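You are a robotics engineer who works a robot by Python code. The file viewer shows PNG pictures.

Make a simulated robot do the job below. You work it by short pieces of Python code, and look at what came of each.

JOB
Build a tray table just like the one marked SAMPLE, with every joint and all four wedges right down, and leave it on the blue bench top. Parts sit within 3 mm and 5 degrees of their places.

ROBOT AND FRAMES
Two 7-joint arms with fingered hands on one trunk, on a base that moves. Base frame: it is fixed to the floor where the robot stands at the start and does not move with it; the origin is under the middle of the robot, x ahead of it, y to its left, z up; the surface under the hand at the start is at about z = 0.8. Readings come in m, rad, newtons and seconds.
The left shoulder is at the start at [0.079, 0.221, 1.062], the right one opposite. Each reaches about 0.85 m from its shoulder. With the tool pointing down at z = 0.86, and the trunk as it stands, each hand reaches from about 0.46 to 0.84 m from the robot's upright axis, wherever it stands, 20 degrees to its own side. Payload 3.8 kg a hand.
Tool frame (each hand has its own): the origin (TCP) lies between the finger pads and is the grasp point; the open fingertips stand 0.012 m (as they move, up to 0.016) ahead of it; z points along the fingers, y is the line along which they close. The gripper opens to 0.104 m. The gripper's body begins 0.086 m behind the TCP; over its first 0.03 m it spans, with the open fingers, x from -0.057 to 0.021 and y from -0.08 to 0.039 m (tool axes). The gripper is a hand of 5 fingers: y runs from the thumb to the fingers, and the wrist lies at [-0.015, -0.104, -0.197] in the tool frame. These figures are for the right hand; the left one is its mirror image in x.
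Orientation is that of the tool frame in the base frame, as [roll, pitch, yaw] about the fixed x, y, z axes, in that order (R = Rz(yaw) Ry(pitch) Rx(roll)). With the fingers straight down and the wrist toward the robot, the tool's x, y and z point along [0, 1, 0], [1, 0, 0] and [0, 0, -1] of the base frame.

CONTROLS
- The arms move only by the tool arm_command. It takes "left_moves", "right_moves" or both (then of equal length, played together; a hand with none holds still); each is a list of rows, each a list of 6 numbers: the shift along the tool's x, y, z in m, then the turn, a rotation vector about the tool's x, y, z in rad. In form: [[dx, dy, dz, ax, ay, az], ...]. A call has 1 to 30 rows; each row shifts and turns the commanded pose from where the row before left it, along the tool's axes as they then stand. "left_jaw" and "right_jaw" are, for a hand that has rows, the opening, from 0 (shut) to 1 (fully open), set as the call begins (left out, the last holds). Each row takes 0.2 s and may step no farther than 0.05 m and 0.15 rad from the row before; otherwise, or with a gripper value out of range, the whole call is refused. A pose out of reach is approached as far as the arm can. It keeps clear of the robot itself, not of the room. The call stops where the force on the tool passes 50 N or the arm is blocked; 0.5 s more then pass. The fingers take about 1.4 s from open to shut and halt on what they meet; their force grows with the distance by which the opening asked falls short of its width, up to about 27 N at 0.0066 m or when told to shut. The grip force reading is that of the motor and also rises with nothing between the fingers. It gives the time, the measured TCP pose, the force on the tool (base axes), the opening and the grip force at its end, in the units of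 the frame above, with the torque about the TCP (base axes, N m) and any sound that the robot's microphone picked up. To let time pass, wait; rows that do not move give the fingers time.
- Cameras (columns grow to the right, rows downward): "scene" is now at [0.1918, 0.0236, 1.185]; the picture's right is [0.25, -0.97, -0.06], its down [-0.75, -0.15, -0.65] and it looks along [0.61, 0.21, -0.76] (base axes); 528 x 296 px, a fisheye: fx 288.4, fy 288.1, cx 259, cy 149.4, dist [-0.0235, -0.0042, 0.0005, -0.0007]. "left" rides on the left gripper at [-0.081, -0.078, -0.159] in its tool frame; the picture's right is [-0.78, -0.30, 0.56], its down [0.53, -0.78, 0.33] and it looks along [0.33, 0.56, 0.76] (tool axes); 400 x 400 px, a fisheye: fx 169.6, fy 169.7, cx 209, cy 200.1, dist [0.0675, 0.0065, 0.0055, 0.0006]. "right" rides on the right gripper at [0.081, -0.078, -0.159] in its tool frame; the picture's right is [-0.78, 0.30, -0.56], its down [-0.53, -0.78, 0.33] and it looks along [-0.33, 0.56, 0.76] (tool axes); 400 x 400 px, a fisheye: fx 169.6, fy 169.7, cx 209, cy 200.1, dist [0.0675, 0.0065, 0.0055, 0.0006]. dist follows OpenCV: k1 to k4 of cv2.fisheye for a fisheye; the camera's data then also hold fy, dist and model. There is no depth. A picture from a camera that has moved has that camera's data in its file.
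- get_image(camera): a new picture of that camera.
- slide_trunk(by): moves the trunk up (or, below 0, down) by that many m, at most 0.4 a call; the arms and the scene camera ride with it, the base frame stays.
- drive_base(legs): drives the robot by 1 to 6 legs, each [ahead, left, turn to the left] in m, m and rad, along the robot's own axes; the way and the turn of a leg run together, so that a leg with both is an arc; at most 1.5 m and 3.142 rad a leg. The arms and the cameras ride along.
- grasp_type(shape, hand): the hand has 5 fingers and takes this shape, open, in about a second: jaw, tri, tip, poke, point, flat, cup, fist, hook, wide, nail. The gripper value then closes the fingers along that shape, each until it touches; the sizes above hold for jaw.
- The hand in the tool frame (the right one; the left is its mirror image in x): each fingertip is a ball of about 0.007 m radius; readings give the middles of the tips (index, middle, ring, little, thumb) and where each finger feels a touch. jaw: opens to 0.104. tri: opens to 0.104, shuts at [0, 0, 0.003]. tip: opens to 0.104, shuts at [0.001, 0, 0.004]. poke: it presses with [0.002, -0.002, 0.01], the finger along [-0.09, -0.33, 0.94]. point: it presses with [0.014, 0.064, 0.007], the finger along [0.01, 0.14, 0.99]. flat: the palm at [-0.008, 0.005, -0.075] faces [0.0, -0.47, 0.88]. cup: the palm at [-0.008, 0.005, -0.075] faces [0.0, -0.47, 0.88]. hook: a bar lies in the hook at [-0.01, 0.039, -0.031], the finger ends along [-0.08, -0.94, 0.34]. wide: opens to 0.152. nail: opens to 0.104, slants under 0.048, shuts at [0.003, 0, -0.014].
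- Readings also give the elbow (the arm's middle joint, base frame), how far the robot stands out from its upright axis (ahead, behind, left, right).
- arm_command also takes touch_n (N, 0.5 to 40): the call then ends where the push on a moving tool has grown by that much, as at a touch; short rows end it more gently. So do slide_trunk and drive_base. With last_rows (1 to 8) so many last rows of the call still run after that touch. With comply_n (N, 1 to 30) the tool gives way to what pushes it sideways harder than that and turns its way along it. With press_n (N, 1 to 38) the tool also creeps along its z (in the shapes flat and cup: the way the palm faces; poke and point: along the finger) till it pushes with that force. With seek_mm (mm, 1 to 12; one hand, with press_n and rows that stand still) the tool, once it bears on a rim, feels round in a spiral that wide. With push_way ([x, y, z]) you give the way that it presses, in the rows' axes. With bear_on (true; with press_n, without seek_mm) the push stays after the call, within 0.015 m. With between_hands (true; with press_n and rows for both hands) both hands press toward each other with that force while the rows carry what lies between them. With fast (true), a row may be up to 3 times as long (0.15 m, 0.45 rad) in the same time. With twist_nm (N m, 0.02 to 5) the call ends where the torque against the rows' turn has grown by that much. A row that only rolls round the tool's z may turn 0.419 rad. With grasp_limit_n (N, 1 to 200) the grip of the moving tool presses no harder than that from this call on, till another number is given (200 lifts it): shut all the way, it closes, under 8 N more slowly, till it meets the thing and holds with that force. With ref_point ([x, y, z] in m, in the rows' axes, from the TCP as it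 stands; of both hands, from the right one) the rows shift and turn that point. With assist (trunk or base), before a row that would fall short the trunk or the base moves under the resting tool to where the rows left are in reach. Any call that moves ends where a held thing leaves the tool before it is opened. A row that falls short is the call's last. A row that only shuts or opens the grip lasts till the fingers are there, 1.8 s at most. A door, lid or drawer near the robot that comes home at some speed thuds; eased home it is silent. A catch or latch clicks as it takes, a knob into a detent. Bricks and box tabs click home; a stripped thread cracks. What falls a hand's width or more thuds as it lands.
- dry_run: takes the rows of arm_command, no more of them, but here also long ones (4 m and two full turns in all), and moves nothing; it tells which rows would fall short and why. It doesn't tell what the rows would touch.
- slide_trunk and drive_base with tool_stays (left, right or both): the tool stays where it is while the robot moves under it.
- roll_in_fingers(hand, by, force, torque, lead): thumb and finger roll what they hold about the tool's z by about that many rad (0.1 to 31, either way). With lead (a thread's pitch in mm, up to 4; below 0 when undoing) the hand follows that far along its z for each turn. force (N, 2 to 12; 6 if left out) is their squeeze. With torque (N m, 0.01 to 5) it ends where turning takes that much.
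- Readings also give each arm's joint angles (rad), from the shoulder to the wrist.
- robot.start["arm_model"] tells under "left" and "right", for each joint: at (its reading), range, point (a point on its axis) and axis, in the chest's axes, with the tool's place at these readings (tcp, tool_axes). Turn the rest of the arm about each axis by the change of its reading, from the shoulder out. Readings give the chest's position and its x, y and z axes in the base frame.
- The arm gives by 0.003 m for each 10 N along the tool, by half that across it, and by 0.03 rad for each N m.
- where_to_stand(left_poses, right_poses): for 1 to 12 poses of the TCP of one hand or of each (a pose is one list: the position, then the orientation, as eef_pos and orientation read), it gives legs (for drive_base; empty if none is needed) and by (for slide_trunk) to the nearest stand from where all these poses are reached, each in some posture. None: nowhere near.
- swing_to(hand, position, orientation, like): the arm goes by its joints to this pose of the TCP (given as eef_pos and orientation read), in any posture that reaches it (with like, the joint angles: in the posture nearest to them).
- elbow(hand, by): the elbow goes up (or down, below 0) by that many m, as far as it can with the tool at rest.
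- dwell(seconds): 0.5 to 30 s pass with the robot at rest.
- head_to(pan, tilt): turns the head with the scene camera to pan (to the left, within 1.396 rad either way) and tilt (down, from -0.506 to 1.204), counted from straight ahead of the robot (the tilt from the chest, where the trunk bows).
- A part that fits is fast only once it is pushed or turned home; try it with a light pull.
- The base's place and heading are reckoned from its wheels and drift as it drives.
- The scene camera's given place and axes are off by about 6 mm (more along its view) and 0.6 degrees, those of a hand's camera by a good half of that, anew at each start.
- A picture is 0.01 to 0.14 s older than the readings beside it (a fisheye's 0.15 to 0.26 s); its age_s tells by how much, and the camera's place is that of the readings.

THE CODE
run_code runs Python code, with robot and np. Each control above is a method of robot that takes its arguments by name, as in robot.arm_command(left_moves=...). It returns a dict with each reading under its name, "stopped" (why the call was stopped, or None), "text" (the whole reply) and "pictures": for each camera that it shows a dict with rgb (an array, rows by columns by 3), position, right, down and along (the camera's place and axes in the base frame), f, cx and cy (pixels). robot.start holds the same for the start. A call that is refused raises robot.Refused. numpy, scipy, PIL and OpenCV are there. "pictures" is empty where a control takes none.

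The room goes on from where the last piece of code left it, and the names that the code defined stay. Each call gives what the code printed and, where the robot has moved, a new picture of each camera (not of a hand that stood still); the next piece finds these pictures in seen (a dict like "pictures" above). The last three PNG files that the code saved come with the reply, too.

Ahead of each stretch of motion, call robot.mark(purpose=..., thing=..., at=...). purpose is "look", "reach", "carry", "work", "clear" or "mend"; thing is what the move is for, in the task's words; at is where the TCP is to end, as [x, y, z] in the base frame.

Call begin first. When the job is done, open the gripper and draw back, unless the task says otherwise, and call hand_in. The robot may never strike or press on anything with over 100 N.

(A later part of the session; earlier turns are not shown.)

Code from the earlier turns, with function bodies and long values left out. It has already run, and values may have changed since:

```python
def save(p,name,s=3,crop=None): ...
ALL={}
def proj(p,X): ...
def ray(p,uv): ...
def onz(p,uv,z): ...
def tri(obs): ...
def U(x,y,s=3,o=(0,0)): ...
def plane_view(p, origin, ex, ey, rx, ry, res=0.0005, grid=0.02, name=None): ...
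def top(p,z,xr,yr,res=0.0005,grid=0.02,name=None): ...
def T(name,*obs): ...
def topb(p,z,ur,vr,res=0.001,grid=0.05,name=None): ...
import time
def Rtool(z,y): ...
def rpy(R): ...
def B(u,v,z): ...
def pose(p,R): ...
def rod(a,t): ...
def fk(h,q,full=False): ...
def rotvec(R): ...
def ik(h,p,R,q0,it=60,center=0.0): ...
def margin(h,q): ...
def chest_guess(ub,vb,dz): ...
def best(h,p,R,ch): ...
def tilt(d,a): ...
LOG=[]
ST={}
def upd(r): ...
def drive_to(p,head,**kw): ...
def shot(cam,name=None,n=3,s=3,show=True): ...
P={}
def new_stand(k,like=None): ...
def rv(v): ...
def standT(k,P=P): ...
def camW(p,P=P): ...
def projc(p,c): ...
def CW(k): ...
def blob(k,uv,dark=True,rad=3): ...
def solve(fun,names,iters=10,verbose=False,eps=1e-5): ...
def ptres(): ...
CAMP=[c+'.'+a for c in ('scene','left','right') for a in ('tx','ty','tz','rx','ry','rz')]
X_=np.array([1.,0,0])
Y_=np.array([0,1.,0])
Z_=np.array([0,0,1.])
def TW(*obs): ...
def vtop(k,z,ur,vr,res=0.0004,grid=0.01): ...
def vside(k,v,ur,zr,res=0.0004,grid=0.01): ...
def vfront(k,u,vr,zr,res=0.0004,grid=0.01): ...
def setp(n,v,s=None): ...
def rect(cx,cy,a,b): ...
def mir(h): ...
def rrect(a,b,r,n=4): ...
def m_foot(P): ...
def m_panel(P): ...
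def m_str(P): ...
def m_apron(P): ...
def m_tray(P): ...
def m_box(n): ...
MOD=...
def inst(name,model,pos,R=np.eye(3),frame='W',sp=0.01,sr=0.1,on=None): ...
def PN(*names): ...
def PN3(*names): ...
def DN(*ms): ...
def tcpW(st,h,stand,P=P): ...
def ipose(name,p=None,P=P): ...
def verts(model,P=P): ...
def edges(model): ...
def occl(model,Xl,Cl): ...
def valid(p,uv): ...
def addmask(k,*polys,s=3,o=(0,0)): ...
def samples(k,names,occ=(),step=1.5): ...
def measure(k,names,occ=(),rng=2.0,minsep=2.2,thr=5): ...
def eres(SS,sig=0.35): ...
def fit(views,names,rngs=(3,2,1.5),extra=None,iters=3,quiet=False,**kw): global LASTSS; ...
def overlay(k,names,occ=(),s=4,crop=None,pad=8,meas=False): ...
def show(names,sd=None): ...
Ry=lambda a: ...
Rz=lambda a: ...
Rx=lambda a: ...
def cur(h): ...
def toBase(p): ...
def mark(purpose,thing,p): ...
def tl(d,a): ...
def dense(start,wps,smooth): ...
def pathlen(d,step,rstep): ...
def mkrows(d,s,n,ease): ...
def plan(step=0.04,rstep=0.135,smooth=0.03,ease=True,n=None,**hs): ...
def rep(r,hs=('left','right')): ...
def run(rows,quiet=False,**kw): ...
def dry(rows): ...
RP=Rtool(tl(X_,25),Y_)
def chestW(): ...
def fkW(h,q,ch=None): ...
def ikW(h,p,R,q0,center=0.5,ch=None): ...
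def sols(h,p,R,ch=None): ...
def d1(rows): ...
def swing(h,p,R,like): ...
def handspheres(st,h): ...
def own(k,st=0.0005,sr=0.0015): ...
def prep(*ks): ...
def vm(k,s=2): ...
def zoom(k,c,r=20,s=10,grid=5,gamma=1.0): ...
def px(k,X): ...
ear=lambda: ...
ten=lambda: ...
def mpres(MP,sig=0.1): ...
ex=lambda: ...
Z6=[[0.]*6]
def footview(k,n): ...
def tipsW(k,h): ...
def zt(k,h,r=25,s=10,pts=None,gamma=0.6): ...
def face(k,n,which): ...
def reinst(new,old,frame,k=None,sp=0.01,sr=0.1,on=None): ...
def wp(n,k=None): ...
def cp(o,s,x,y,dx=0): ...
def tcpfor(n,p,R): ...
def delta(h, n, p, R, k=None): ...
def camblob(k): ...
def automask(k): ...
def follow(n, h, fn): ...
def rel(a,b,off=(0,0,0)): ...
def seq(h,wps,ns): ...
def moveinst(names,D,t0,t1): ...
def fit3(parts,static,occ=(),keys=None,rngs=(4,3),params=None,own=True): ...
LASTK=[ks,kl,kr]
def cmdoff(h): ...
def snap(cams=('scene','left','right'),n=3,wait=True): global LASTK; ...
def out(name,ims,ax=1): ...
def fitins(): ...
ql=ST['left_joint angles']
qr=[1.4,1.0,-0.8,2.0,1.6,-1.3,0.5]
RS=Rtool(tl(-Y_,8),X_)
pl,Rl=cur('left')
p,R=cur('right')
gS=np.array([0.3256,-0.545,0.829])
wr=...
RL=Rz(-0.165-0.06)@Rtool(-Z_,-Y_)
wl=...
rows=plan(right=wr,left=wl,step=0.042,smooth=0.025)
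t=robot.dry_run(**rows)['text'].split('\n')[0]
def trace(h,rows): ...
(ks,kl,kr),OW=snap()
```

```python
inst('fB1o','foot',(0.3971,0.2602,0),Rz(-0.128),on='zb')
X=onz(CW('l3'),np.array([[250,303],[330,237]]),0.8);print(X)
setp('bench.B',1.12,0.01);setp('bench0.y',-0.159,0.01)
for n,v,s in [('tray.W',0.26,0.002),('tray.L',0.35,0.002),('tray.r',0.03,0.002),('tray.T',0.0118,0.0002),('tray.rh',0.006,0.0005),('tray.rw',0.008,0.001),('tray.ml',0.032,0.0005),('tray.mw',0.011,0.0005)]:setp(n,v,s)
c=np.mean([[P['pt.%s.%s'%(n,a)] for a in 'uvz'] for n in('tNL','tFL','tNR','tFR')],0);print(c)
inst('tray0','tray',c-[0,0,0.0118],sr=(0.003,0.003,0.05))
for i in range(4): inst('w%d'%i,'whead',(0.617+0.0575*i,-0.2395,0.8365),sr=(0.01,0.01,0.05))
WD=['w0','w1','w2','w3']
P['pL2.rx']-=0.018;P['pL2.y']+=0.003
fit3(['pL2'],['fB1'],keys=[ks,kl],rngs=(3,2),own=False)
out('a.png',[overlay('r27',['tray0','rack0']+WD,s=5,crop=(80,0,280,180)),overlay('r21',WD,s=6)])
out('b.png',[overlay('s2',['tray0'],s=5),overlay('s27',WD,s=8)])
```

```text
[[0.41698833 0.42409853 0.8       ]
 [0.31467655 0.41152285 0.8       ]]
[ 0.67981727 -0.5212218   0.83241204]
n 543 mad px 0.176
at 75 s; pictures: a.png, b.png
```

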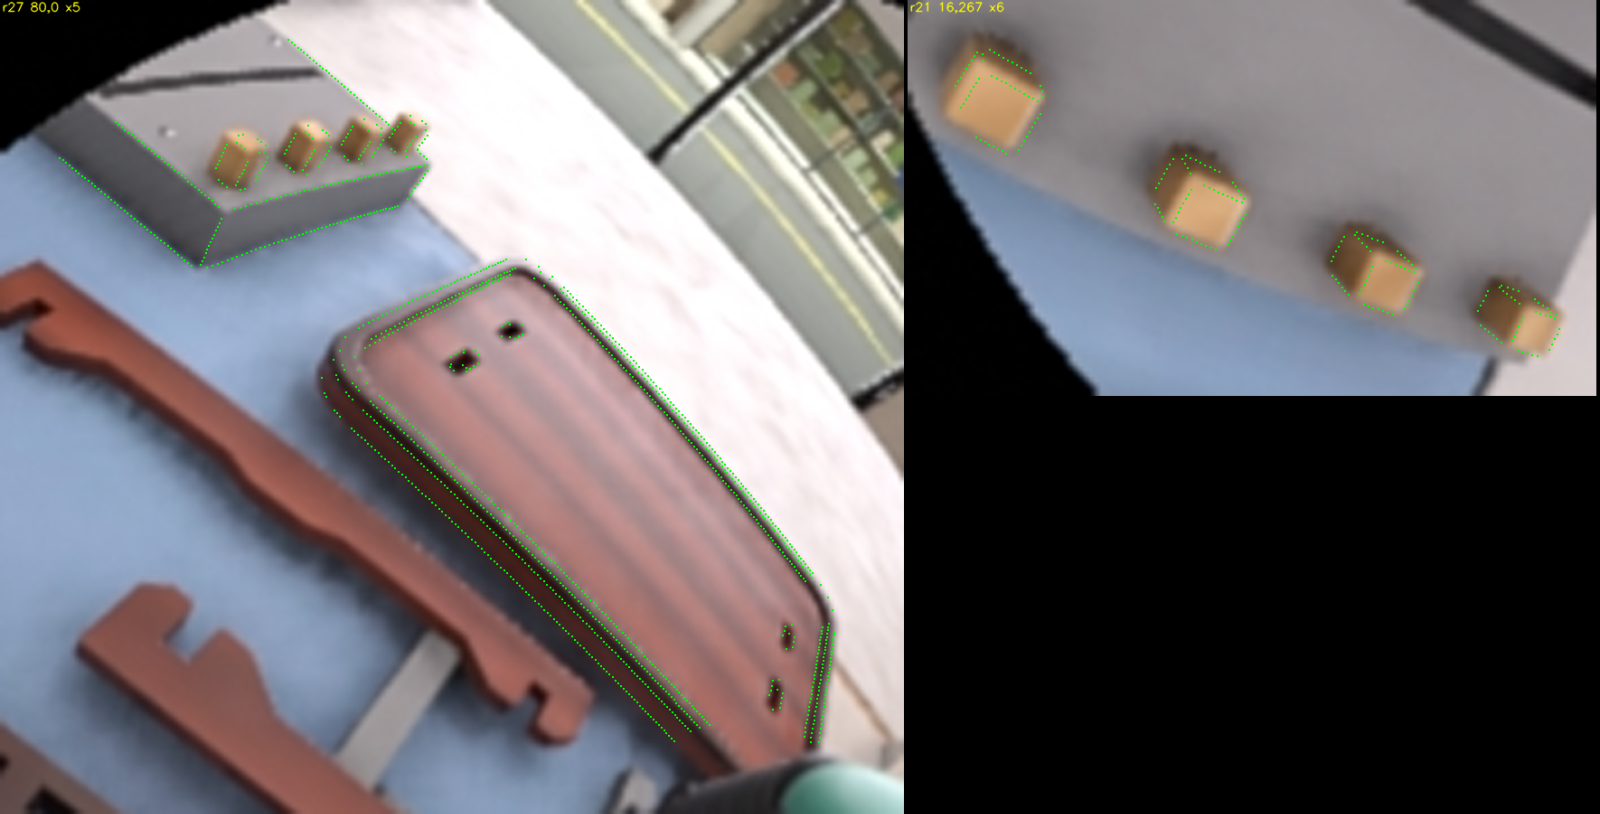

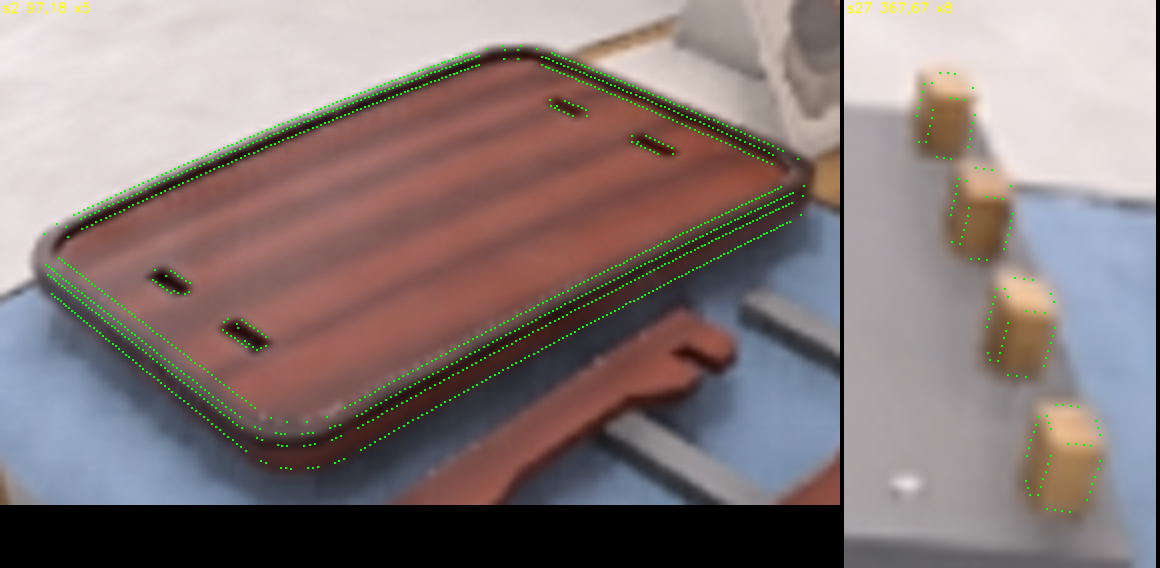

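```python
setp('whead.A',0.018,0.003);setp('whead.B',0.016,0.003);setp('whead.H',0.024,0.003)
for w_ in WD: P[w_+'.y']+=0.001
setp('bench.B',1.135,0.02);setp('bench0.y',-0.152,0.01)
BASE=['sbox0','rack0']+WD;RP_=['str0','a1_0','a2_0','tray0']
VG={k:(BASE+RP_+['fA0','fB0','pL0','pR0'],['bench0']) for k in ['s0','s1','s2','s3','l0','l1','r0','r1']}
for k in('s5','l3','r3'):VG[k]=(BASE+['fA0','fB1o','pL0'],['pR1'])
for k in('s21','l21','r21'):VG[k]=(BASE+['fB1o','pL0','fA3','pR4'],[])
for k in('s27','l27','r27'):VG[k]=(BASE+RP_+['fB1','pL2','fA3','pR4'],[])
for k in ('r3','r21','l1'):VG[k]=(VG[k][0]+['SfR','SpR','Sa1','Stray','Sstr'],VG[k][1]+['SpL','SfL'])
OWN=[n for k in VG for n in own(k)]
for n in('pR4','pL2'):
    R,t=ipose(n);inst(n,'panel',t,Rz(rotvec(R)[2]),sr=(0.03,0.002,0.1));P[n+'.rx']=rotvec(R)[0]
OBJ=['zb']+PN3('sbox0','rack0','fA0','fB0','fB1o','fB1','fA3',*WD)+PN('str0','a2_0','a1_0','pL0','pR0','pR4','pL2','tray0')+['SfR.x','SfR.y','SfR.z','SfR.rz','SpR.z','Stray.z','Sa1.z','Sstr.z']
DIMS=['S']+DN('foot','panel','str','apr','rack','sbox','whead','tray');DIMS=[d for d in DIMS if d not in('panel.bl','panel.bh')]
setp('panel.H',0.1684,0.0005)
t0=time.time()
fit(VG,OBJ+DN('whead'),rngs=(2.5,),iters=2)
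sd=fit(VG,CAMP+['st0.u','st0.v','st0.a']+OBJ+DIMS+OWN,rngs=(2,1.5,1.5),iters=1)
print(time.time()-t0)
show(CAMP+['st0.u','st0.v','st0.a','zb'],sd);show(DIMS)
for n in ['str0','a1_0','a2_0','tray0','fA3','pR4','fB1','pL2']+WD: wp(n)
for k in ('l3','r3','l21','r21','s27','l27','r27'): show(PN('o_'+k))
```

```text
n 19712 mad px 0.211
n 19321 mad px 0.107
91.42072772979736
scene.tx 3.4(0.4)  scene.ty -1.4(0.3)  scene.tz 0.5(0.4)  scene.rx 6.6(0.6)  scene.ry -3.6(0.9)  scene.rz 3.8(0.8)  left.tx 0.7(0.3)  left.ty 2.1(0.3)  left.tz -3.0(0.4)  left.rx 4.3(0.8)  left.ry -0.8(0.8)  left.rz -2.7(0.9)  right.tx -1.8(0.4)  right.ty 0.5(0.3)  right.tz 4.8(0.4)  right.rx -7.2(0.9)  right.ry 2.2(0.8)  right.rz -1.4(0.9)  st0.u -0.3(0.3)  st0.v -0.0(0.4)  st0.a 3.7(0.8)  zb 799.7(0.2)
S 267.5  foot.L 229.3  foot.W 29.6  foot.H 20.7  foot.c 54.8  foot.ml 30.9  foot.mw 10.2  panel.H 168.5  panel.T 9.5  panel.tc 35.0  panel.tl 29.7  panel.th 11.6  panel.nc 72.0  panel.nw 12.0  panel.nd 20.6  panel.w0 98.3  panel.w1 90.9  panel.w2 86.7  panel.w3 89.2  panel.w4 93.7  panel.hz 119.7  panel.hw 25.4  panel.hh 21.6  str.W 23.2  str.H 19.7  str.L 340.6  str.ho 13.9  str.hw 8.3  str.hl 16.4  apr.H 39.8  apr.L 317.9  apr.T 9.1  apr.nw 10.6  apr.nz 19.7  apr.h1 25.6  apr.h2 31.6  tray.W 261.1  tray.L 353.8  tray.r 29.4  tray.T 11.4  tray.rw 7.2  tray.rh 6.1  tray.ml 31.8  tray.mw 9.8  rack.A 218.5  rack.B 189.5  rack.H 36.2  sbox.A 252.0  sbox.B 328.1  sbox.H 196.7  whead.A 17.4  whead.B 15.0  whead.H 23.0
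str0 [ 326.4 -530.1  826.2] rot mrad [-3.4  9.3 18.2]
a1_0 [ 515.6 -384.2  815.8] rot mrad [ -70.6 1564.   -31.5]
a2_0 [ 376.6 -535.6  820.5] rot mrad [   -1.7 -1569.1     2. ]
tray0 [ 679.7 -519.1  820.1] rot mrad [-3.  10.4 -0.5]
fA3 [ 414.  -104.2  799.7] rot mrad [0.  0.  6.6]
pR4 [ 414.  -104.2  991.4] rot mrad [-0.8 -2.4  0.1]
fB1 [397.3 263.2 799.7] rot mrad [   0.     0.  -163.9]
pL2 [397.3 263.2 990.5] rot mrad [  -1.3    1.6 -164.6]
w0 [ 614.2 -236.5  836.5] rot mrad [ 0.   0.  37.3]
w1 [ 671.9 -236.6  836.5] rot mrad [ 0.   0.  16.3]
w2 [ 729.8 -236.5  836.5] rot mrad [ 0.  0. -1.]
w3 [ 787.3 -236.3  836.5] rot mrad [  0.    0.  -10.8]
o_l3.x -0.1  o_l3.y -0.0  o_l3.z -0.9  o_l3.rx -2.4  o_l3.ry 1.4  o_l3.rz 2.1
o_r3.x -0.3  o_r3.y 0.1  o_r3.z -0.2  o_r3.rx -0.0  o_r3.ry -0.8  o_r3.rz -1.1
o_l21.x -0.3  o_l21.y -0.4  o_l21.z -0.5  o_l21.rx -1.1  o_l21.ry 1.5  o_l21.rz 0.5
o_r21.x 0.3  o_r21.y 0.7  o_r21.z -0.2  o_r21.rx 0.4  o_r21.ry 0.3  o_r21.rz -2.3
o_s27.x 0.1  o_s27.y 0.3  o_s27.z -0.1  o_s27.rx -0.2  o_s27.ry 0.0  o_s27.rz 0.4
o_l27.x 0.7  o_l27.y -0.3  o_l27.z 1.3  o_l27.rx -0.2  o_l27.ry -0.1  o_l27.rz -0.9
o_r27.x -0.0  o_r27.y 0.4  o_r27.z 0.9  o_r27.rx -0.7  o_r27.ry -0.9  o_r27.rz 1.6
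at 75 s; pictures: none, as the robot has not moved
```

```python
upd(robot.grasp_type(shape='tri',hand='left'))
Rst,tst=ipose('str0');yaw=rotvec(Rst)[2]
RS2=Rz(yaw)@RS;gS=tst+Rst[:,1]*(-0.014);gS[2]=0.8287
gLp=np.array([0.3973,0.2625,0.979]);RL=Rz(-0.164)@Rtool(-Z_,-Y_)
mark("reach","stretcher and left side panel",gS)
run(plan(right=[(gS+[0,0,0.05],RS2),(gS,RS2)],left=[(gLp+[0,0,0.04],RL),(gLp,RL)],step=0.011,smooth=0.01),right_jaw=0.46,left_jaw=0.42)
print(ST['right_fingertips'])
(ks,kl,kr),OW=snap()
out('a.png',[overlay(kr,['str0','a2_0'],s=4),overlay(kl,['pL2','fB1'],s=4)])
```

```text
t 80.7 stopped: None
  right [ 327.3 -544.1  827.3] z [ 0.006 -0.138 -0.99 ] y [1.    0.019 0.004] F [0.4 0.1 0.3] T [-0.01  0.02  0.01] open 0.0477 grip 0.1 q [ 2.22  2.25 -1.94  2.26  1.21 -1.04  0.  ]
  left [397.9 263.1 979.7] z [-0.001  0.001 -1.   ] y [-0.168 -0.986 -0.   ] F [ 0.2 -0.1 -0.4] T [0.   0.   0.01] open 0.0439 grip 0.0 q [ 1.66  1.34 -1.08  1.72  2.23 -1.73 -1.2 ]
  > left joints allow a turn about the tool's z of: [1.745, -2.618]
  > right joints allow a turn about the tool's z of: [1.745, -3.316]
[[0.0077, 0.031, 0.0038], [-0.0086, 0.0307, 0.0039], [-0.0241, -0.0073, -0.0549], [-0.0361, -0.0084, -0.0622], [-0.0002, -0.0316, 0.0019]]
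at 81 s; pictures: scene, right, left, a.png
```

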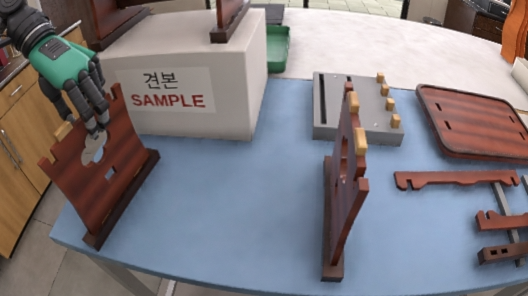

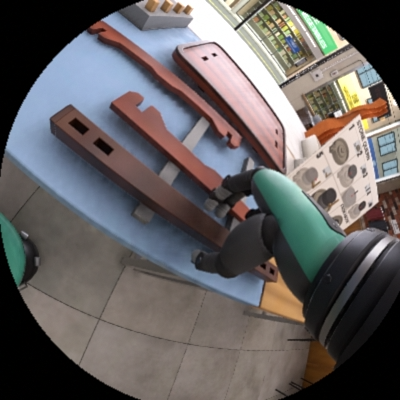

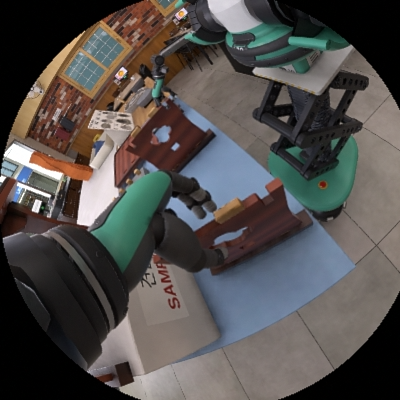

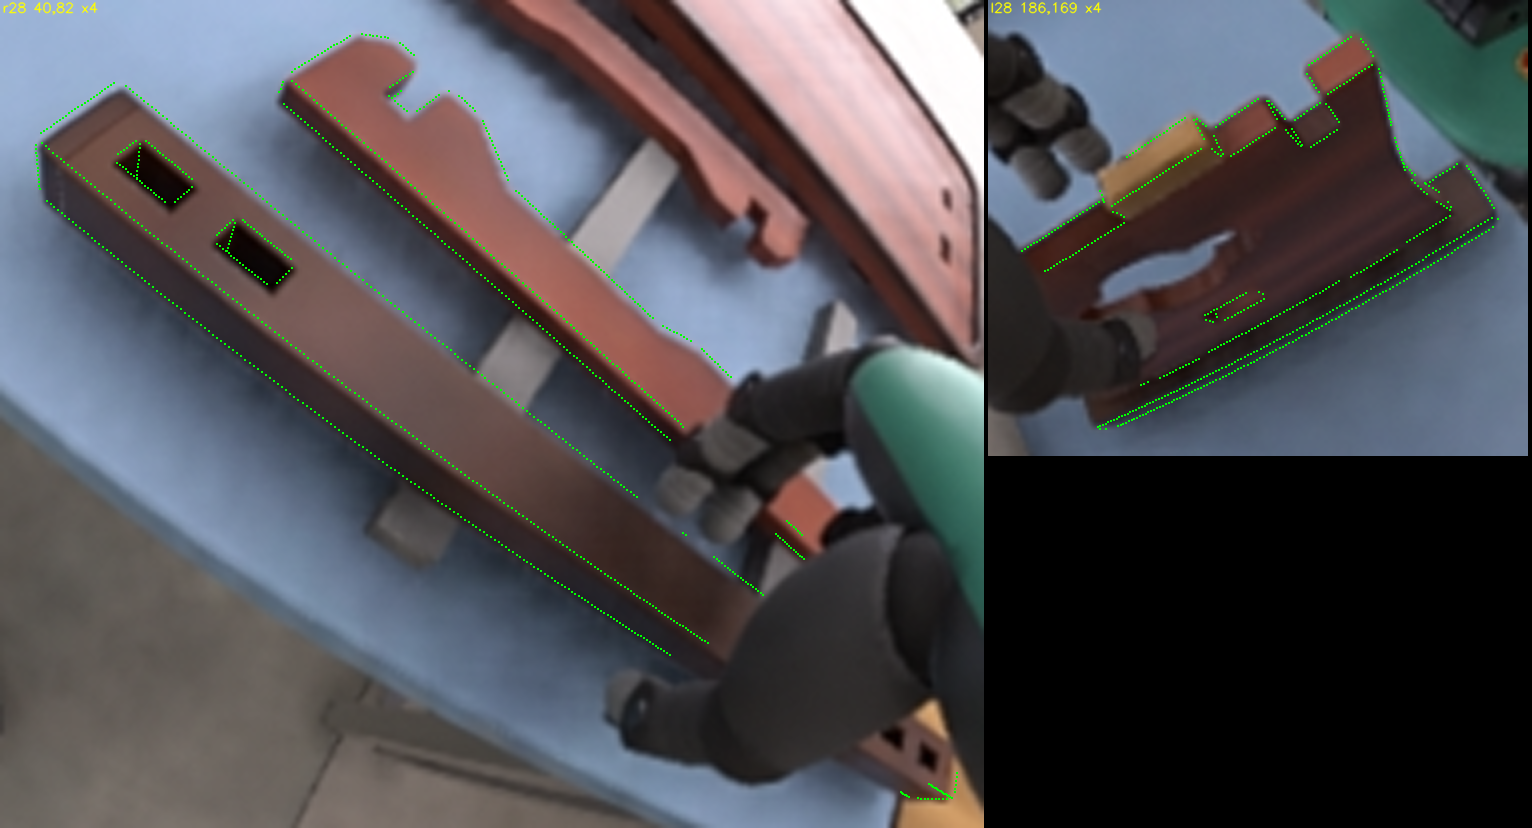

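```python
run({'right_moves':Z6},right_jaw=0,grasp_limit_n=12)
run({'left_moves':Z6},left_jaw=0,grasp_limit_n=24)
print(ST['right_fingertips'],ST['left_fingertips'])
(ks,kl,kr),OW=snap();rep(LOG[-1])
reinst('str1','str0','W')
fit3(['str1'],['a2_0','a1_0','tray0'],keys=[ks,kr],rngs=(4,3));wp('str1')
fit3(['pL2','fB1'],['sbox0','pR4','fA3'],keys=[ks,kl],params=PN('pL2')+PN3('fB1'),rngs=(4,3));wp('pL2');wp('fB1')
out('a.png',[overlay(kr,['str1','a2_0'],s=3),overlay(kl,['pL2','fB1'],s=4)])
```

```text
t 82.9 stopped: None
  right [ 327.  -544.2  826.9] z [ 0.006 -0.138 -0.99 ] y [1.    0.019 0.004] F [-0.4  0.9  0.1] T [ 0.01 -0.01  0.01] open 0.0215 grip 11.2 q [ 2.22  2.26 -1.94  2.26  1.2  -1.04 -0.  ]
  > left_mean force: [-0.12, -0.06, -0.24]
  > right_mean force: [0.15, 0.09, 0.16]
  > right_touch: [[0.0088, 0.0111, 0.0043], [-0.0087, 0.011, 0.0042], -, -, [0.0006, -0.0134, 0.0027]]
  > right joints allow a turn about the tool's z of: [1.745, -3.316]
t 85.2 stopped: None
  left [397.2 261.9 978.5] z [-0.001 -0.001 -1.   ] y [-0.168 -0.986  0.002] F [ 0.1 -0.4  0.4] T [ 0.    0.01 -0.04] open 0.0042 grip 24.0 q [ 1.66  1.34 -1.08  1.72  2.23 -1.73 -1.2 ]
  > left_mean force: [-0.01, -0.09, -0.04]
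  > left_touch: [[-0.0069, 0.0039, 0.0044], [0.0139, 0.0032, 0.0023], -, -, [0.0013, -0.007, 0.003]]
  > right_mean force: [-0.07, -0.21, 0.18]
  > right_touch: [[0.0088, 0.0121, 0.0041], [-0.0087, 0.0114, 0.0035], -, -, [-0.0003, -0.0124, 0.0026]]
  > left joints allow a turn about the tool's z of: [1.745, -2.618]
[[0.0091, 0.0167, 0.0043], [-0.0089, 0.017, 0.0041], [-0.0246, -0.0045, -0.0648], [-0.0376, -0.0056, -0.0697], [0.0003, -0.0164, 0.0029]] [[-0.007, 0.0084, 0.0038], [0.0124, 0.0076, 0.0031], [0.0259, -0.0071, -0.0601], [0.0362, -0.0074, -0.066], [0.0007, -0.0107, 0.0032]]
t 85.8 stopped: None
  left [397.6 261.8 978.6] z [-0.001 -0.001 -1.   ] y [-0.168 -0.986  0.002] F [1.  0.5 0.1] T [-0.01  0.   -0.01] open 0.0025 grip 24.2 q [ 1.66  1.34 -1.08  1.72  2.23 -1.73 -1.2 ]
  right [ 327.2 -544.1  827.1] z [ 0.006 -0.138 -0.99 ] y [1.    0.019 0.004] F [-0.7 -1.3 -1.4] T [0.02 0.01 0.02] open 0.0199 grip 12.3 q [ 2.22  2.26 -1.94  2.26  1.21 -1.04 -0.  ]
  > left_mean force: [0.47, 0.0, -0.02]
  > left_touch: [[-0.0064, 0.0035, 0.004], [0.0056, 0.0037, 0.004], -, -, [-0.0006, -0.0084, 0.0031]]
  > right_mean force: [-0.29, -0.22, -0.28]
  > right_touch: [[0.0085, 0.0119, 0.0045], [-0.0092, 0.0119, 0.0031], -, -, [-0.0001, -0.0121, 0.0033]]
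n 1758 mad px 0.116
str1 [ 327.2 -530.1  825.6] rot mrad [-2.4 10.5 14.1]
n 1247 mad px 0.142
pL2 [399.8 267.1 986.4] rot mrad [  9.6  -0.2 -84.8]
fB1 [397.6 265.3 799.7] rot mrad [  0.    0.  -66.2]
at 86 s; pictures: scene, right, left, a.png
```

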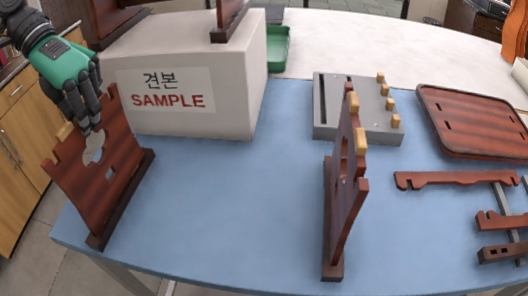

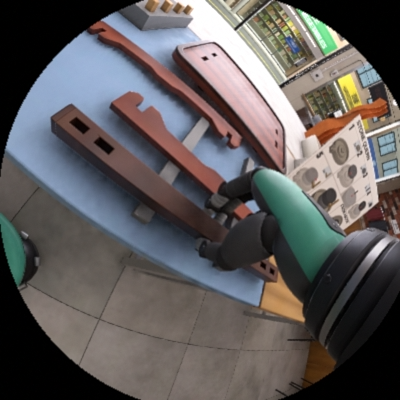

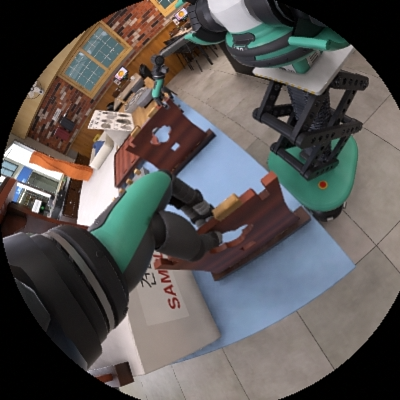

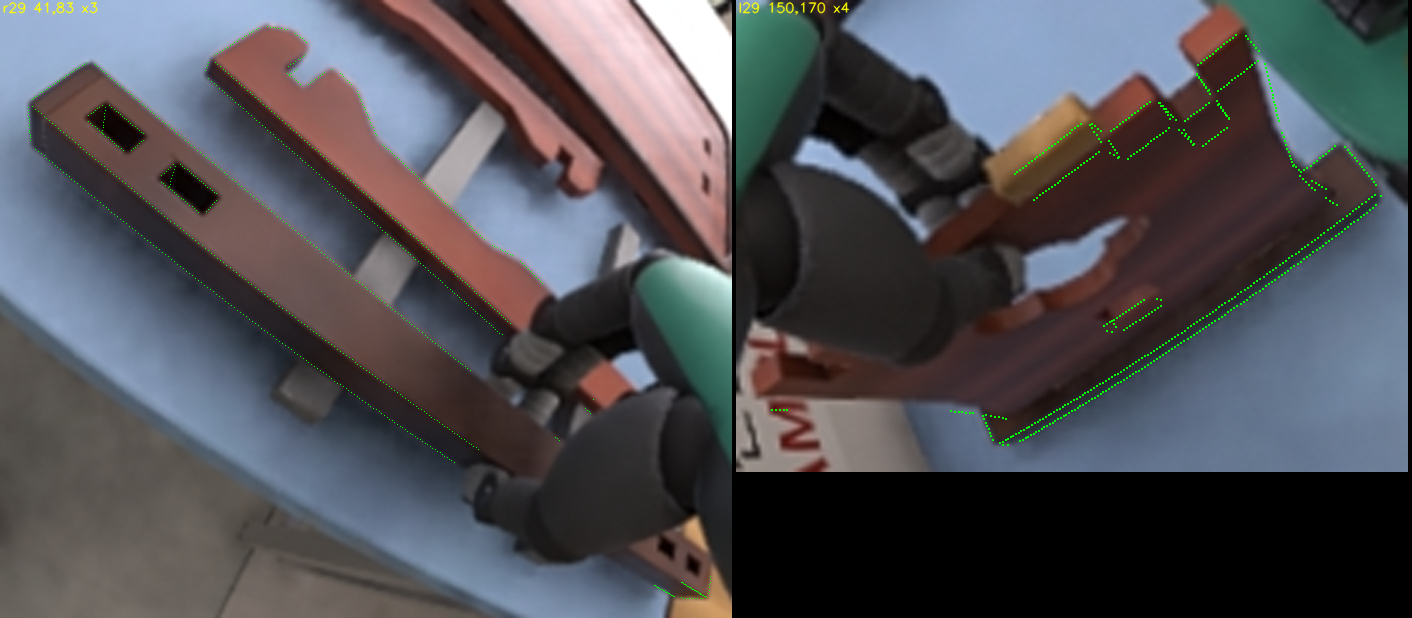

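```python
def fitleg(p,f,static,keys=None,init=True,rngs=(4,3)):
    if init:
        fit({k:([f],[p]) for k in keys or LASTK},PN3(f),rngs=rngs,quiet=True)
        R,t=ipose(f);inst(p,'panel',t+[0,0,0.191],R)
    fit3([p,f],static,keys=keys,params=PN(p)+PN3(f),rngs=rngs);wp(p);wp(f)
fitleg('pL2','fB1',['sbox0','pR4','fA3'],[ks,kl])
out('a.png',[overlay(ks,['pL2','fB1'],s=4),overlay(kl,['pL2','fB1'],s=4)])
```

```text
n 1355 mad px 0.123
pL2 [397.3 262.3 990.4] rot mrad [ 15.9   1.  -62.9]
fB1 [397.6 265.5 799.7] rot mrad [  0.    0.  -67.4]
at 86 s; pictures: a.png
```

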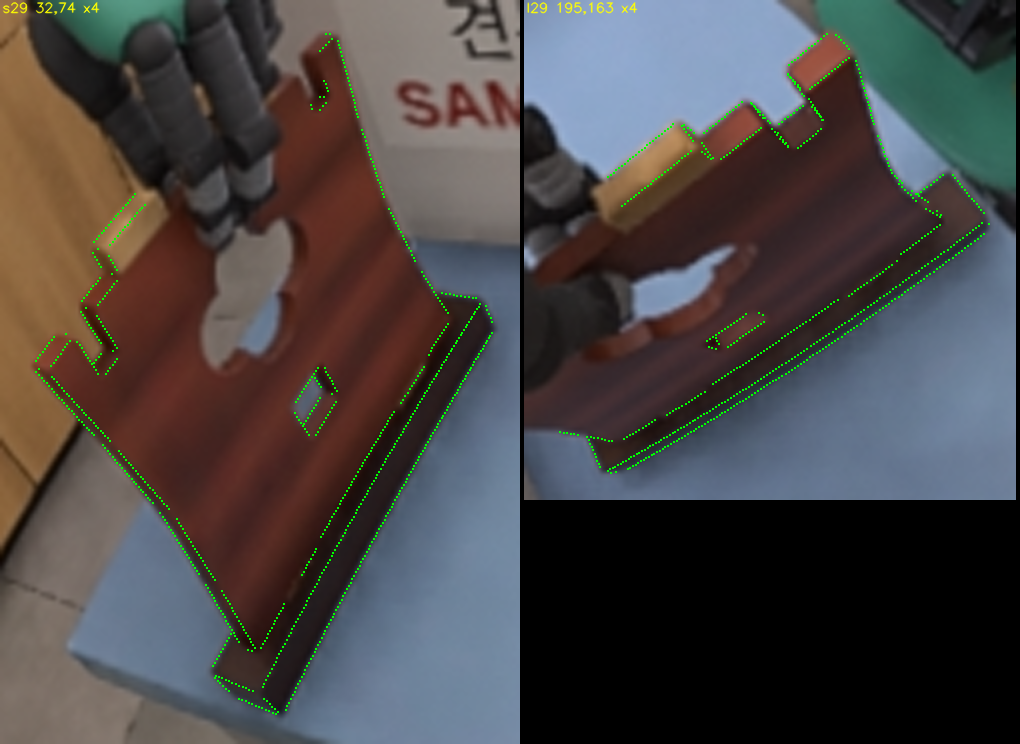

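```python
reinst('strh','str1','right',kr)
tgL=delta('left','pL2',(0.413,0.279,0.992),np.eye(3))
p,R=cur('right')
wr=[(p+[0,0,0.05],R),tcpfor('strh',(0.37,-0.45,0.98),np.eye(3)),tcpfor('strh',(0.39,-0.36,1.04),np.eye(3))]
rows=plan(right=wr,left=[tgL],step=0.028,smooth=0.02)
t=robot.dry_run(**rows)['text'].split('\n')[0];print(t)
if 'short' not in t:
    mark("carry","stretcher",tcpfor('strh',(0.414,0.075,0.871),np.eye(3))[0])
    follow('pL2','left',lambda:run(rows))
    (ks,kl,kr),OW=snap();rep(LOG[-1])
    inst('fB1','foot',(0.412,0.277,0),on='zb')
    out('a.png',[overlay(kr,['strh'],s=3),overlay(kl,['pL2','fB1'],s=4),overlay(ks,['pL2','fB1'],s=3)])
```

```text
every row is in reach
t 88.7 stopped: None
  right [ 389.9 -374.5 1041.2] z [ 0.01  -0.141 -0.99 ] y [ 1.   -0.    0.01] F [ 0.3  0.9 -0.9] T [ 0.01  0.03 -0.05] open 0.0199 grip 12.6 q [ 2.39  1.54 -1.51  2.29  1.46 -1.62  0.66]
  left [414.1 281.3 979.3] z [-0.005 -0.016 -1.   ] y [-0.104 -0.994  0.017] F [-0.4  0.4 -0.4] T [-0.02  0.01  0.02] open 0.002 grip 24.2 q [ 1.7   1.33 -1.1   1.63  2.22 -1.73 -1.21]
  > left_touch: [[-0.008, 0.0018, 0.0033], [0.0059, 0.0036, 0.0035], -, -, [0.0026, -0.006, 0.0028]]
  > right_touch: [[0.009, 0.0123, 0.0041], [-0.0089, 0.0124, 0.0039], -, -, [-0.0004, -0.0121, 0.0034]]
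  > left joints allow a turn about the tool's z of: [0.524, -2.618]
  > right joints allow a turn about the tool's z of: [0.698, -2.618]
t 89.3 stopped: None
  left [414.  281.3 979.3] z [-0.003 -0.016 -1.   ] y [-0.105 -0.994  0.017] F [-1.  -0.8 -0.4] T [0.   0.   0.02] open 0.0021 grip 24.2 q [ 1.7   1.33 -1.1   1.63  2.22 -1.73 -1.21]
  right [ 389.9 -374.7 1041.1] z [ 0.012 -0.142 -0.99 ] y [1.    0.001 0.012] F [-0.3 -0.1 -1.4] T [0.01 0.03 0.01] open 0.0199 grip 11.6 q [ 2.39  1.54 -1.51  2.29  1.46 -1.62  0.66]
  > left_mean force: [0.33, -0.07, -0.79]
  > left_touch: [[-0.0089, 0.0016, 0.0028], [0.0061, 0.0038, 0.0043], -, -, [0.0021, -0.006, 0.0028]]
  > right_mean force: [-0.12, -0.32, -0.92]
  > right_touch: [[0.009, 0.0115, 0.0035], [-0.0094, 0.0126, 0.0049], -, -, [0.0003, -0.0122, 0.0025]]
at 89 s; pictures: scene, right, left, a.png
```

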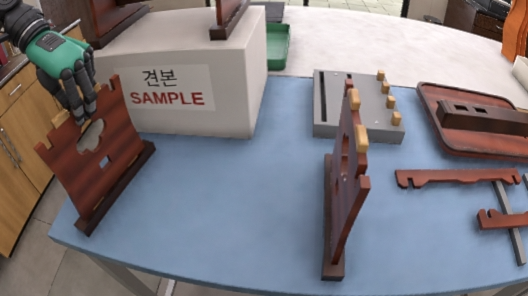

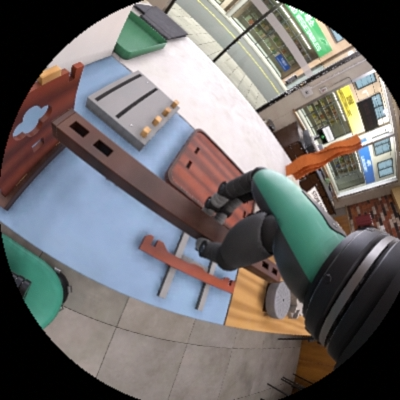

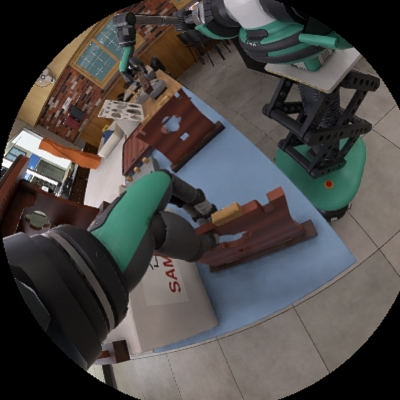

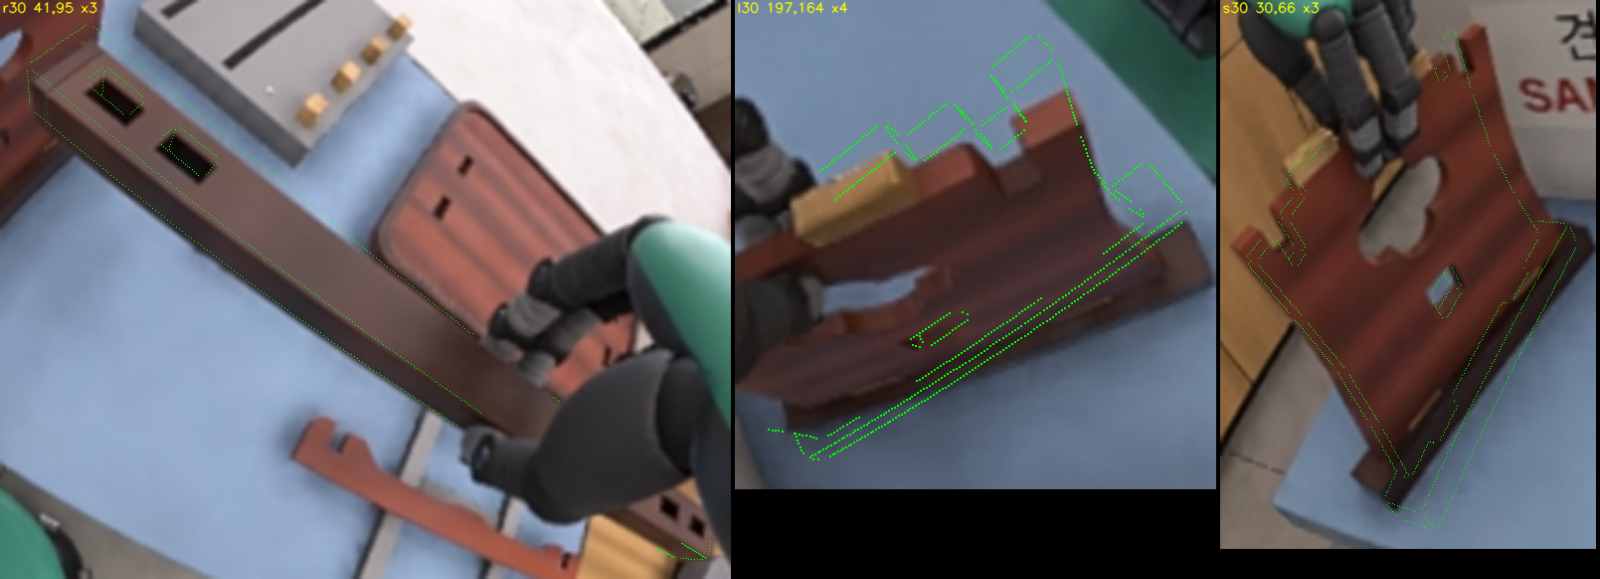

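```python
run({'left_moves':Z6*2},left_jaw=0,grasp_limit_n=12)
(ks,kl,kr),OW=snap();rep(LOG[-1]);print(ST['left_fingertips'])
inst('fB1','foot',(0.412,0.277,0),Rz(-0.2),on='zb')
out('a.png',[overlay(kl,['fB1'],s=4,pad=30),overlay(ks,['fB1'],s=4,pad=20)])
```

```text
t 90.2 stopped: None
  left [414.  281.3 979.5] z [-0.005 -0.016 -1.   ] y [-0.105 -0.994  0.017] F [ 0.7  0.  -0.4] T [-0.01  0.   -0.01] open 0.0037 grip 12.3 q [ 1.7   1.33 -1.1   1.63  2.22 -1.74 -1.21]
  > left_mean force: [0.17, 0.26, -0.67]
  > left_touch: [[-0.01, 0.0052, 0.0046], [0.0085, 0.003, 0.0043], -, -, [-0.0009, -0.006, 0.0033]]
  > right_mean force: [0.13, 0.09, -0.95]
  > right_touch: [[0.009, 0.0109, 0.004], [-0.0093, 0.0118, 0.0045], -, -, [0.0005, -0.0127, 0.0035]]
  > left joints allow a turn about the tool's z of: [0.524, -2.618]
t 90.7 stopped: None
  left [414.  281.3 979.4] z [-0.003 -0.015 -1.   ] y [-0.105 -0.994  0.016] F [ 0.3 -0.8 -0.2] T [ 0.04 -0.02 -0.02] open 0.0041 grip 12.3 q [ 1.7   1.33 -1.1   1.63  2.22 -1.73 -1.21]
  right [ 389.8 -374.7 1041. ] z [ 0.012 -0.142 -0.99 ] y [1.    0.001 0.012] F [ 0.2  0.1 -1.2] T [-0.02 -0.01  0.  ] open 0.0194 grip 11.9 q [ 2.39  1.54 -1.51  2.29  1.46 -1.62  0.66]
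  > left_mean force: [0.39, 0.51, -0.49]
  > left_touch: [[-0.0107, 0.0046, 0.004], [0.0094, 0.0029, 0.0032], -, -, [-0.0009, -0.0063, 0.0035]]
  > right_mean force: [-0.21, 0.02, -0.99]
  > right_touch: [[0.009, 0.0112, 0.0046], [-0.009, 0.0106, 0.0033], -, -, [-0.0002, -0.0131, 0.0032]]
[[-0.0096, 0.0093, 0.0049], [0.0088, 0.0076, 0.0043], [0.0252, -0.0041, -0.0668], [0.0374, -0.0064, -0.0703], [-0.001, -0.01, 0.003]]
at 91 s; pictures: scene, a.png
```

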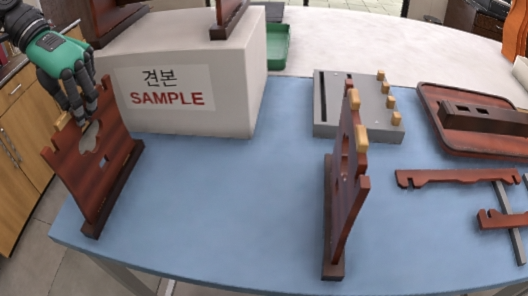

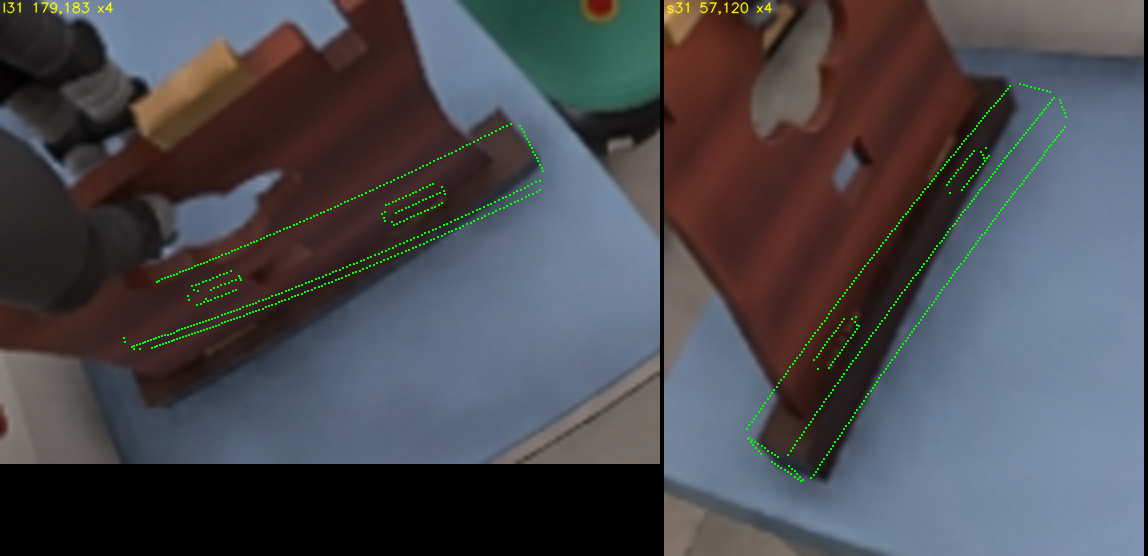

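```python
M=[('fB1',(-0.115,-0.015,0),{ks:cp((57,120),4,828,478,664)}),('fB1',(0.115,-0.015,0),{ks:cp((57,120),4,1016,108,664)})]
solve(lambda:mpres(M,0.7),PN3('fB1'));wp('fB1')
fitleg('pL2','fB1',['sbox0','pR4','fA3'],[ks,kl],rngs=(3,2))
fit3(['strh'],['rack0','a2_0','a1_0','pR4'],keys=[ks,kr],rngs=(5,4,3));wp('strh')
upd(robot.dwell(seconds=1.5));(ks,kl,kr),OW=snap()
fitleg('pL2','fB1',['sbox0','pR4','fA3'],[ks,kl],init=False)
fit3(['strh'],['rack0','a2_0','a1_0','pR4'],keys=[ks,kr],rngs=(3,));wp('strh')
out('a.png',[overlay(kr,['strh'],s=3),overlay(kl,['pL2','fB1'],s=4),overlay(ks,['pL2','fB1'],s=3)])
```

```text
fB1 [416.2 290.5 799.7] rot mrad [0.  0.  0.5]
n 1285 mad px 0.148
pL2 [414.3 286.8 991.8] rot mrad [  7.6 -13.7 -32.8]
fB1 [414.9 290.1 799.7] rot mrad [ 0.   0.  -4.1]
n 1682 mad px 0.131
strh [ 388.9 -360.5 1038.5] rot mrad [-32.6  -4.4   5.8]
n 1281 mad px 0.147
pL2 [416.5 286.5 990.5] rot mrad [ 18.8   7.5 -34.8]
fB1 [414.7 289.9 799.7] rot mrad [ 0.   0.  -5.2]
n 1695 mad px 0.136
strh [ 389.5 -360.3 1038.2] rot mrad [-50.7   3.  -20.4]
at 93 s; pictures: scene, a.png
```

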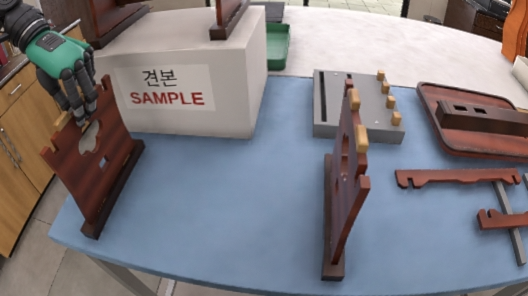

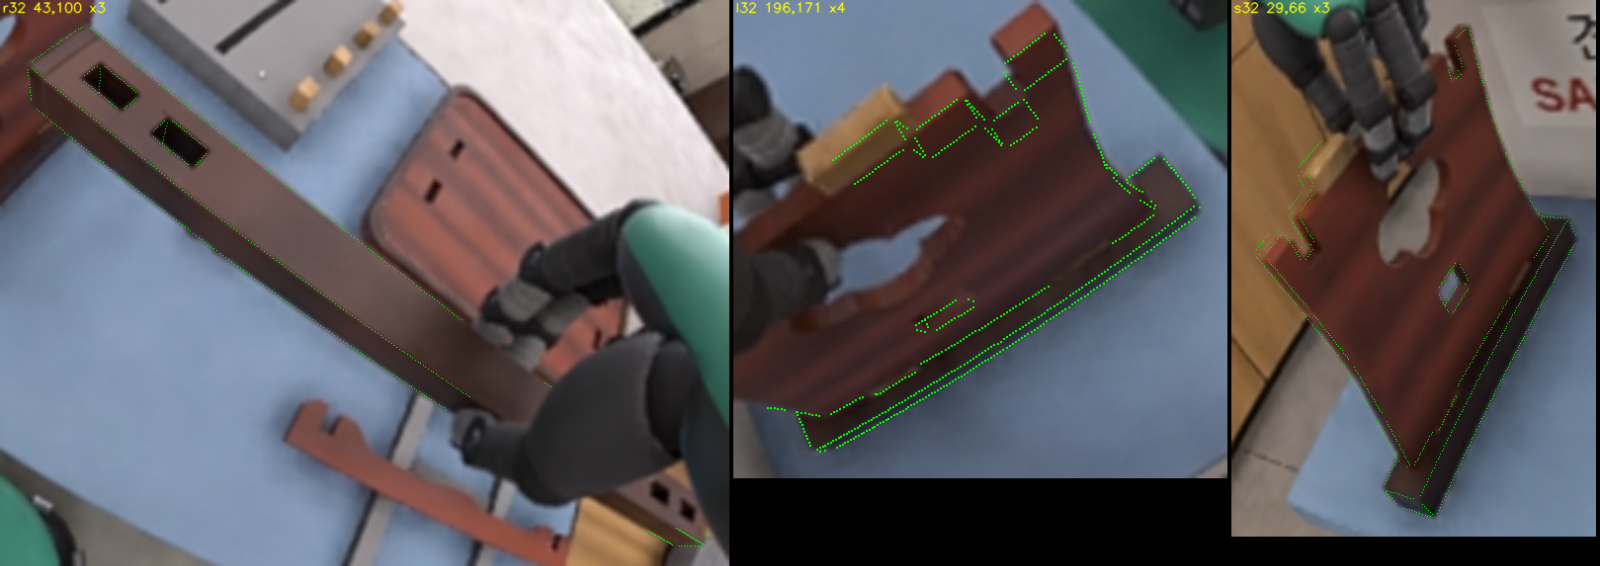

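```python
def initleg(p,f,h='left'):
    R,t=ipose(f);ph,Rh=cur(h);tp=np.array(ST[h+'_fingertips']);c=ph+Rh@((tp[0]+tp[1])/4+tp[4]/2)
    lean=-((c-t)@R[:,1])/(c[2]-0.812);Rp=R@Rx(lean)
    inst(p,'panel',t+[0,0,0.012]+Rp@[0,0,0.18],Rp)
initleg('pL2','fB1');wp('pL2')
fitleg('pL2','fB1',['sbox0','pR4','fA3'],[ks,kl],init=False,rngs=(3,2))
for n_ in (30,31,32):
    reinst('tmp','strh','W','r%d'%n_);P['tmp.rx']+=0.007*(32-n_)
    fit3(['tmp'],['rack0','a2_0','a1_0','pR4'],keys=['s%d'%n_,'r%d'%n_],rngs=(4,3,2));print(ALL['r%d'%n_]['st']['time'],end=' ');wp('tmp')
out('a.png',[overlay(ks,['tmp'],s=6),overlay(kl,['pL2','fB1'],s=4)])
```

```text
pL2 [414.7 282.9 991.6] rot mrad [38.7 -0.1 -5.2]
n 1319 mad px 0.109
pL2 [413.3 279.6 991.3] rot mrad [55.6 -8.  -3.5]
fB1 [414.6 289.9 799.7] rot mrad [ 0.   0.  -6.5]
n 1711 mad px 0.138
89.3 tmp [ 389.8 -360.4 1038.5] rot mrad [-44.6  10.6 -10.6]
n 1685 mad px 0.134
90.7 tmp [ 388.8 -360.6 1038.8] rot mrad [-34.4  -4.4   5.4]
n 1691 mad px 0.137
92.7 tmp [ 389.3 -360.4 1038.6] rot mrad [-54.7   3.5 -21.8]
at 93 s; pictures: a.png
```

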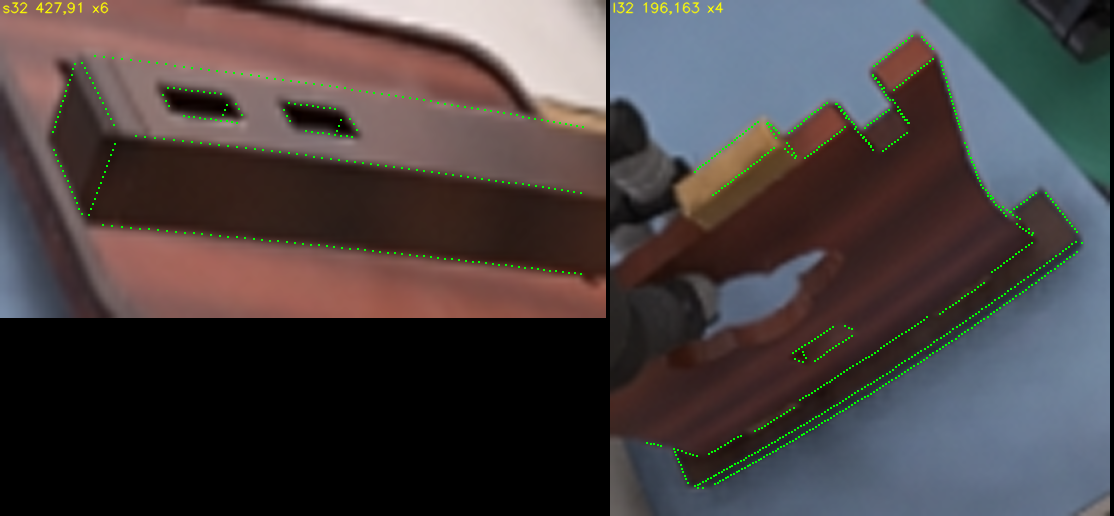

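```python
setp('str.cl',0.006,0.002);setp('str.cw',0.0015,0.001)
def m_str(P):
    d=lambda k:P['str.'+k];s=P['S']/2;L=d('L')/2;c=2*d('cw')
    o=[([rect(0,0,d('W'),d('L')-2*d('cl'))]+[rect(0,a*(s+b*d('ho')),d('hw'),d('hl')) for a in(1,-1) for b in(1,-1)],(0,1,2),-d('H')/2,d('H')/2)]
    for sg in(1,-1): o.append(([rect(0,0,d('W')-c,d('H')-c)],(0,2,1),min(sg*L,sg*(L-0.0002)),max(sg*L,sg*(L-0.0002))))
    return o
MOD['str']=m_str
_measure=measure
def measure(k,names,occ=(),rng=2.0,**kw):
    S=_measure(k,names,occ,rng,**kw)
    for s in S:
        key=s['I'][:,0]*1000+s['I'][:,1];u,inv,c=np.unique(key,return_inverse=True,return_counts=True)
        s['w']=s['w']*np.minimum(1,np.sqrt(12/c[inv]))
    return S
setp('str.L',0.342,0.004)
VV={k:(['str0','a2_0'],[]) for k in('s0','s2','s3','r0','r1','s27','r27','r28','s28')}
sd=fit(VV,PN('str0')+DN('str')+PN('o_r28'),rngs=(2,1.5,1.5));show(DN('str'),sd);wp('str0')
for n_ in (30,31,32):
    reinst('tmp','strh','W','r%d'%n_)
    sd=fit3(['tmp'],['rack0','a2_0','a1_0','pR4'],keys=['s%d'%n_,'r%d'%n_,'l%d'%n_],rngs=(4,3,2));print(ALL['r%d'%n_]['st']['time'],end=' ');wp('tmp');show(PN('tmp'),sd)
out('a.png',[overlay('r28',['str0'],s=8,crop=(40,95,130,165)),overlay(kl,['tmp'],s=10)])
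```

```text
n 2971 mad px 0.055
str.W 23.4(0.1)  str.H 19.7(0.2)  str.L 341.9(0.2)  str.ho 13.9(0.1)  str.hw 8.3(0.1)  str.hl 16.5(0.1)  str.cl 7.2(0.2)  str.cw 1.0(0.1)
str0 [ 326.4 -530.2  826.1] rot mrad [-3.5  5.7 17.3]
n 1928 mad px 0.100
89.3 tmp [ 389.4 -360.  1039.9] rot mrad [-59.1  12.1 -19.8]
tmp.x 389.4(0.2)  tmp.y -360.0(0.1)  tmp.z 1039.9(0.3)  tmp.rx -9.4(1.8)  tmp.ry 8.5(4.9)  tmp.rz -0.7(1.3)
n 1910 mad px 0.101
90.7 tmp [ 388.3 -360.3 1040.2] rot mrad [-48.7  -8.6  -3.6]
tmp.x 388.3(0.3)  tmp.y -360.3(0.1)  tmp.z 1040.2(0.3)  tmp.rx 1.2(1.9)  tmp.ry -11.9(4.8)  tmp.rz 16.4(1.4)
n 1919 mad px 0.100
92.7 tmp [ 389.7 -360.  1038.7] rot mrad [-59.9   6.6 -25.5]
tmp.x 389.7(0.3)  tmp.y -360.0(0.1)  tmp.z 1038.7(0.4)  tmp.rx -9.8(2.4)  tmp.ry 3.1(4.9)  tmp.rz -6.1(1.7)
at 93 s; pictures: a.png
```

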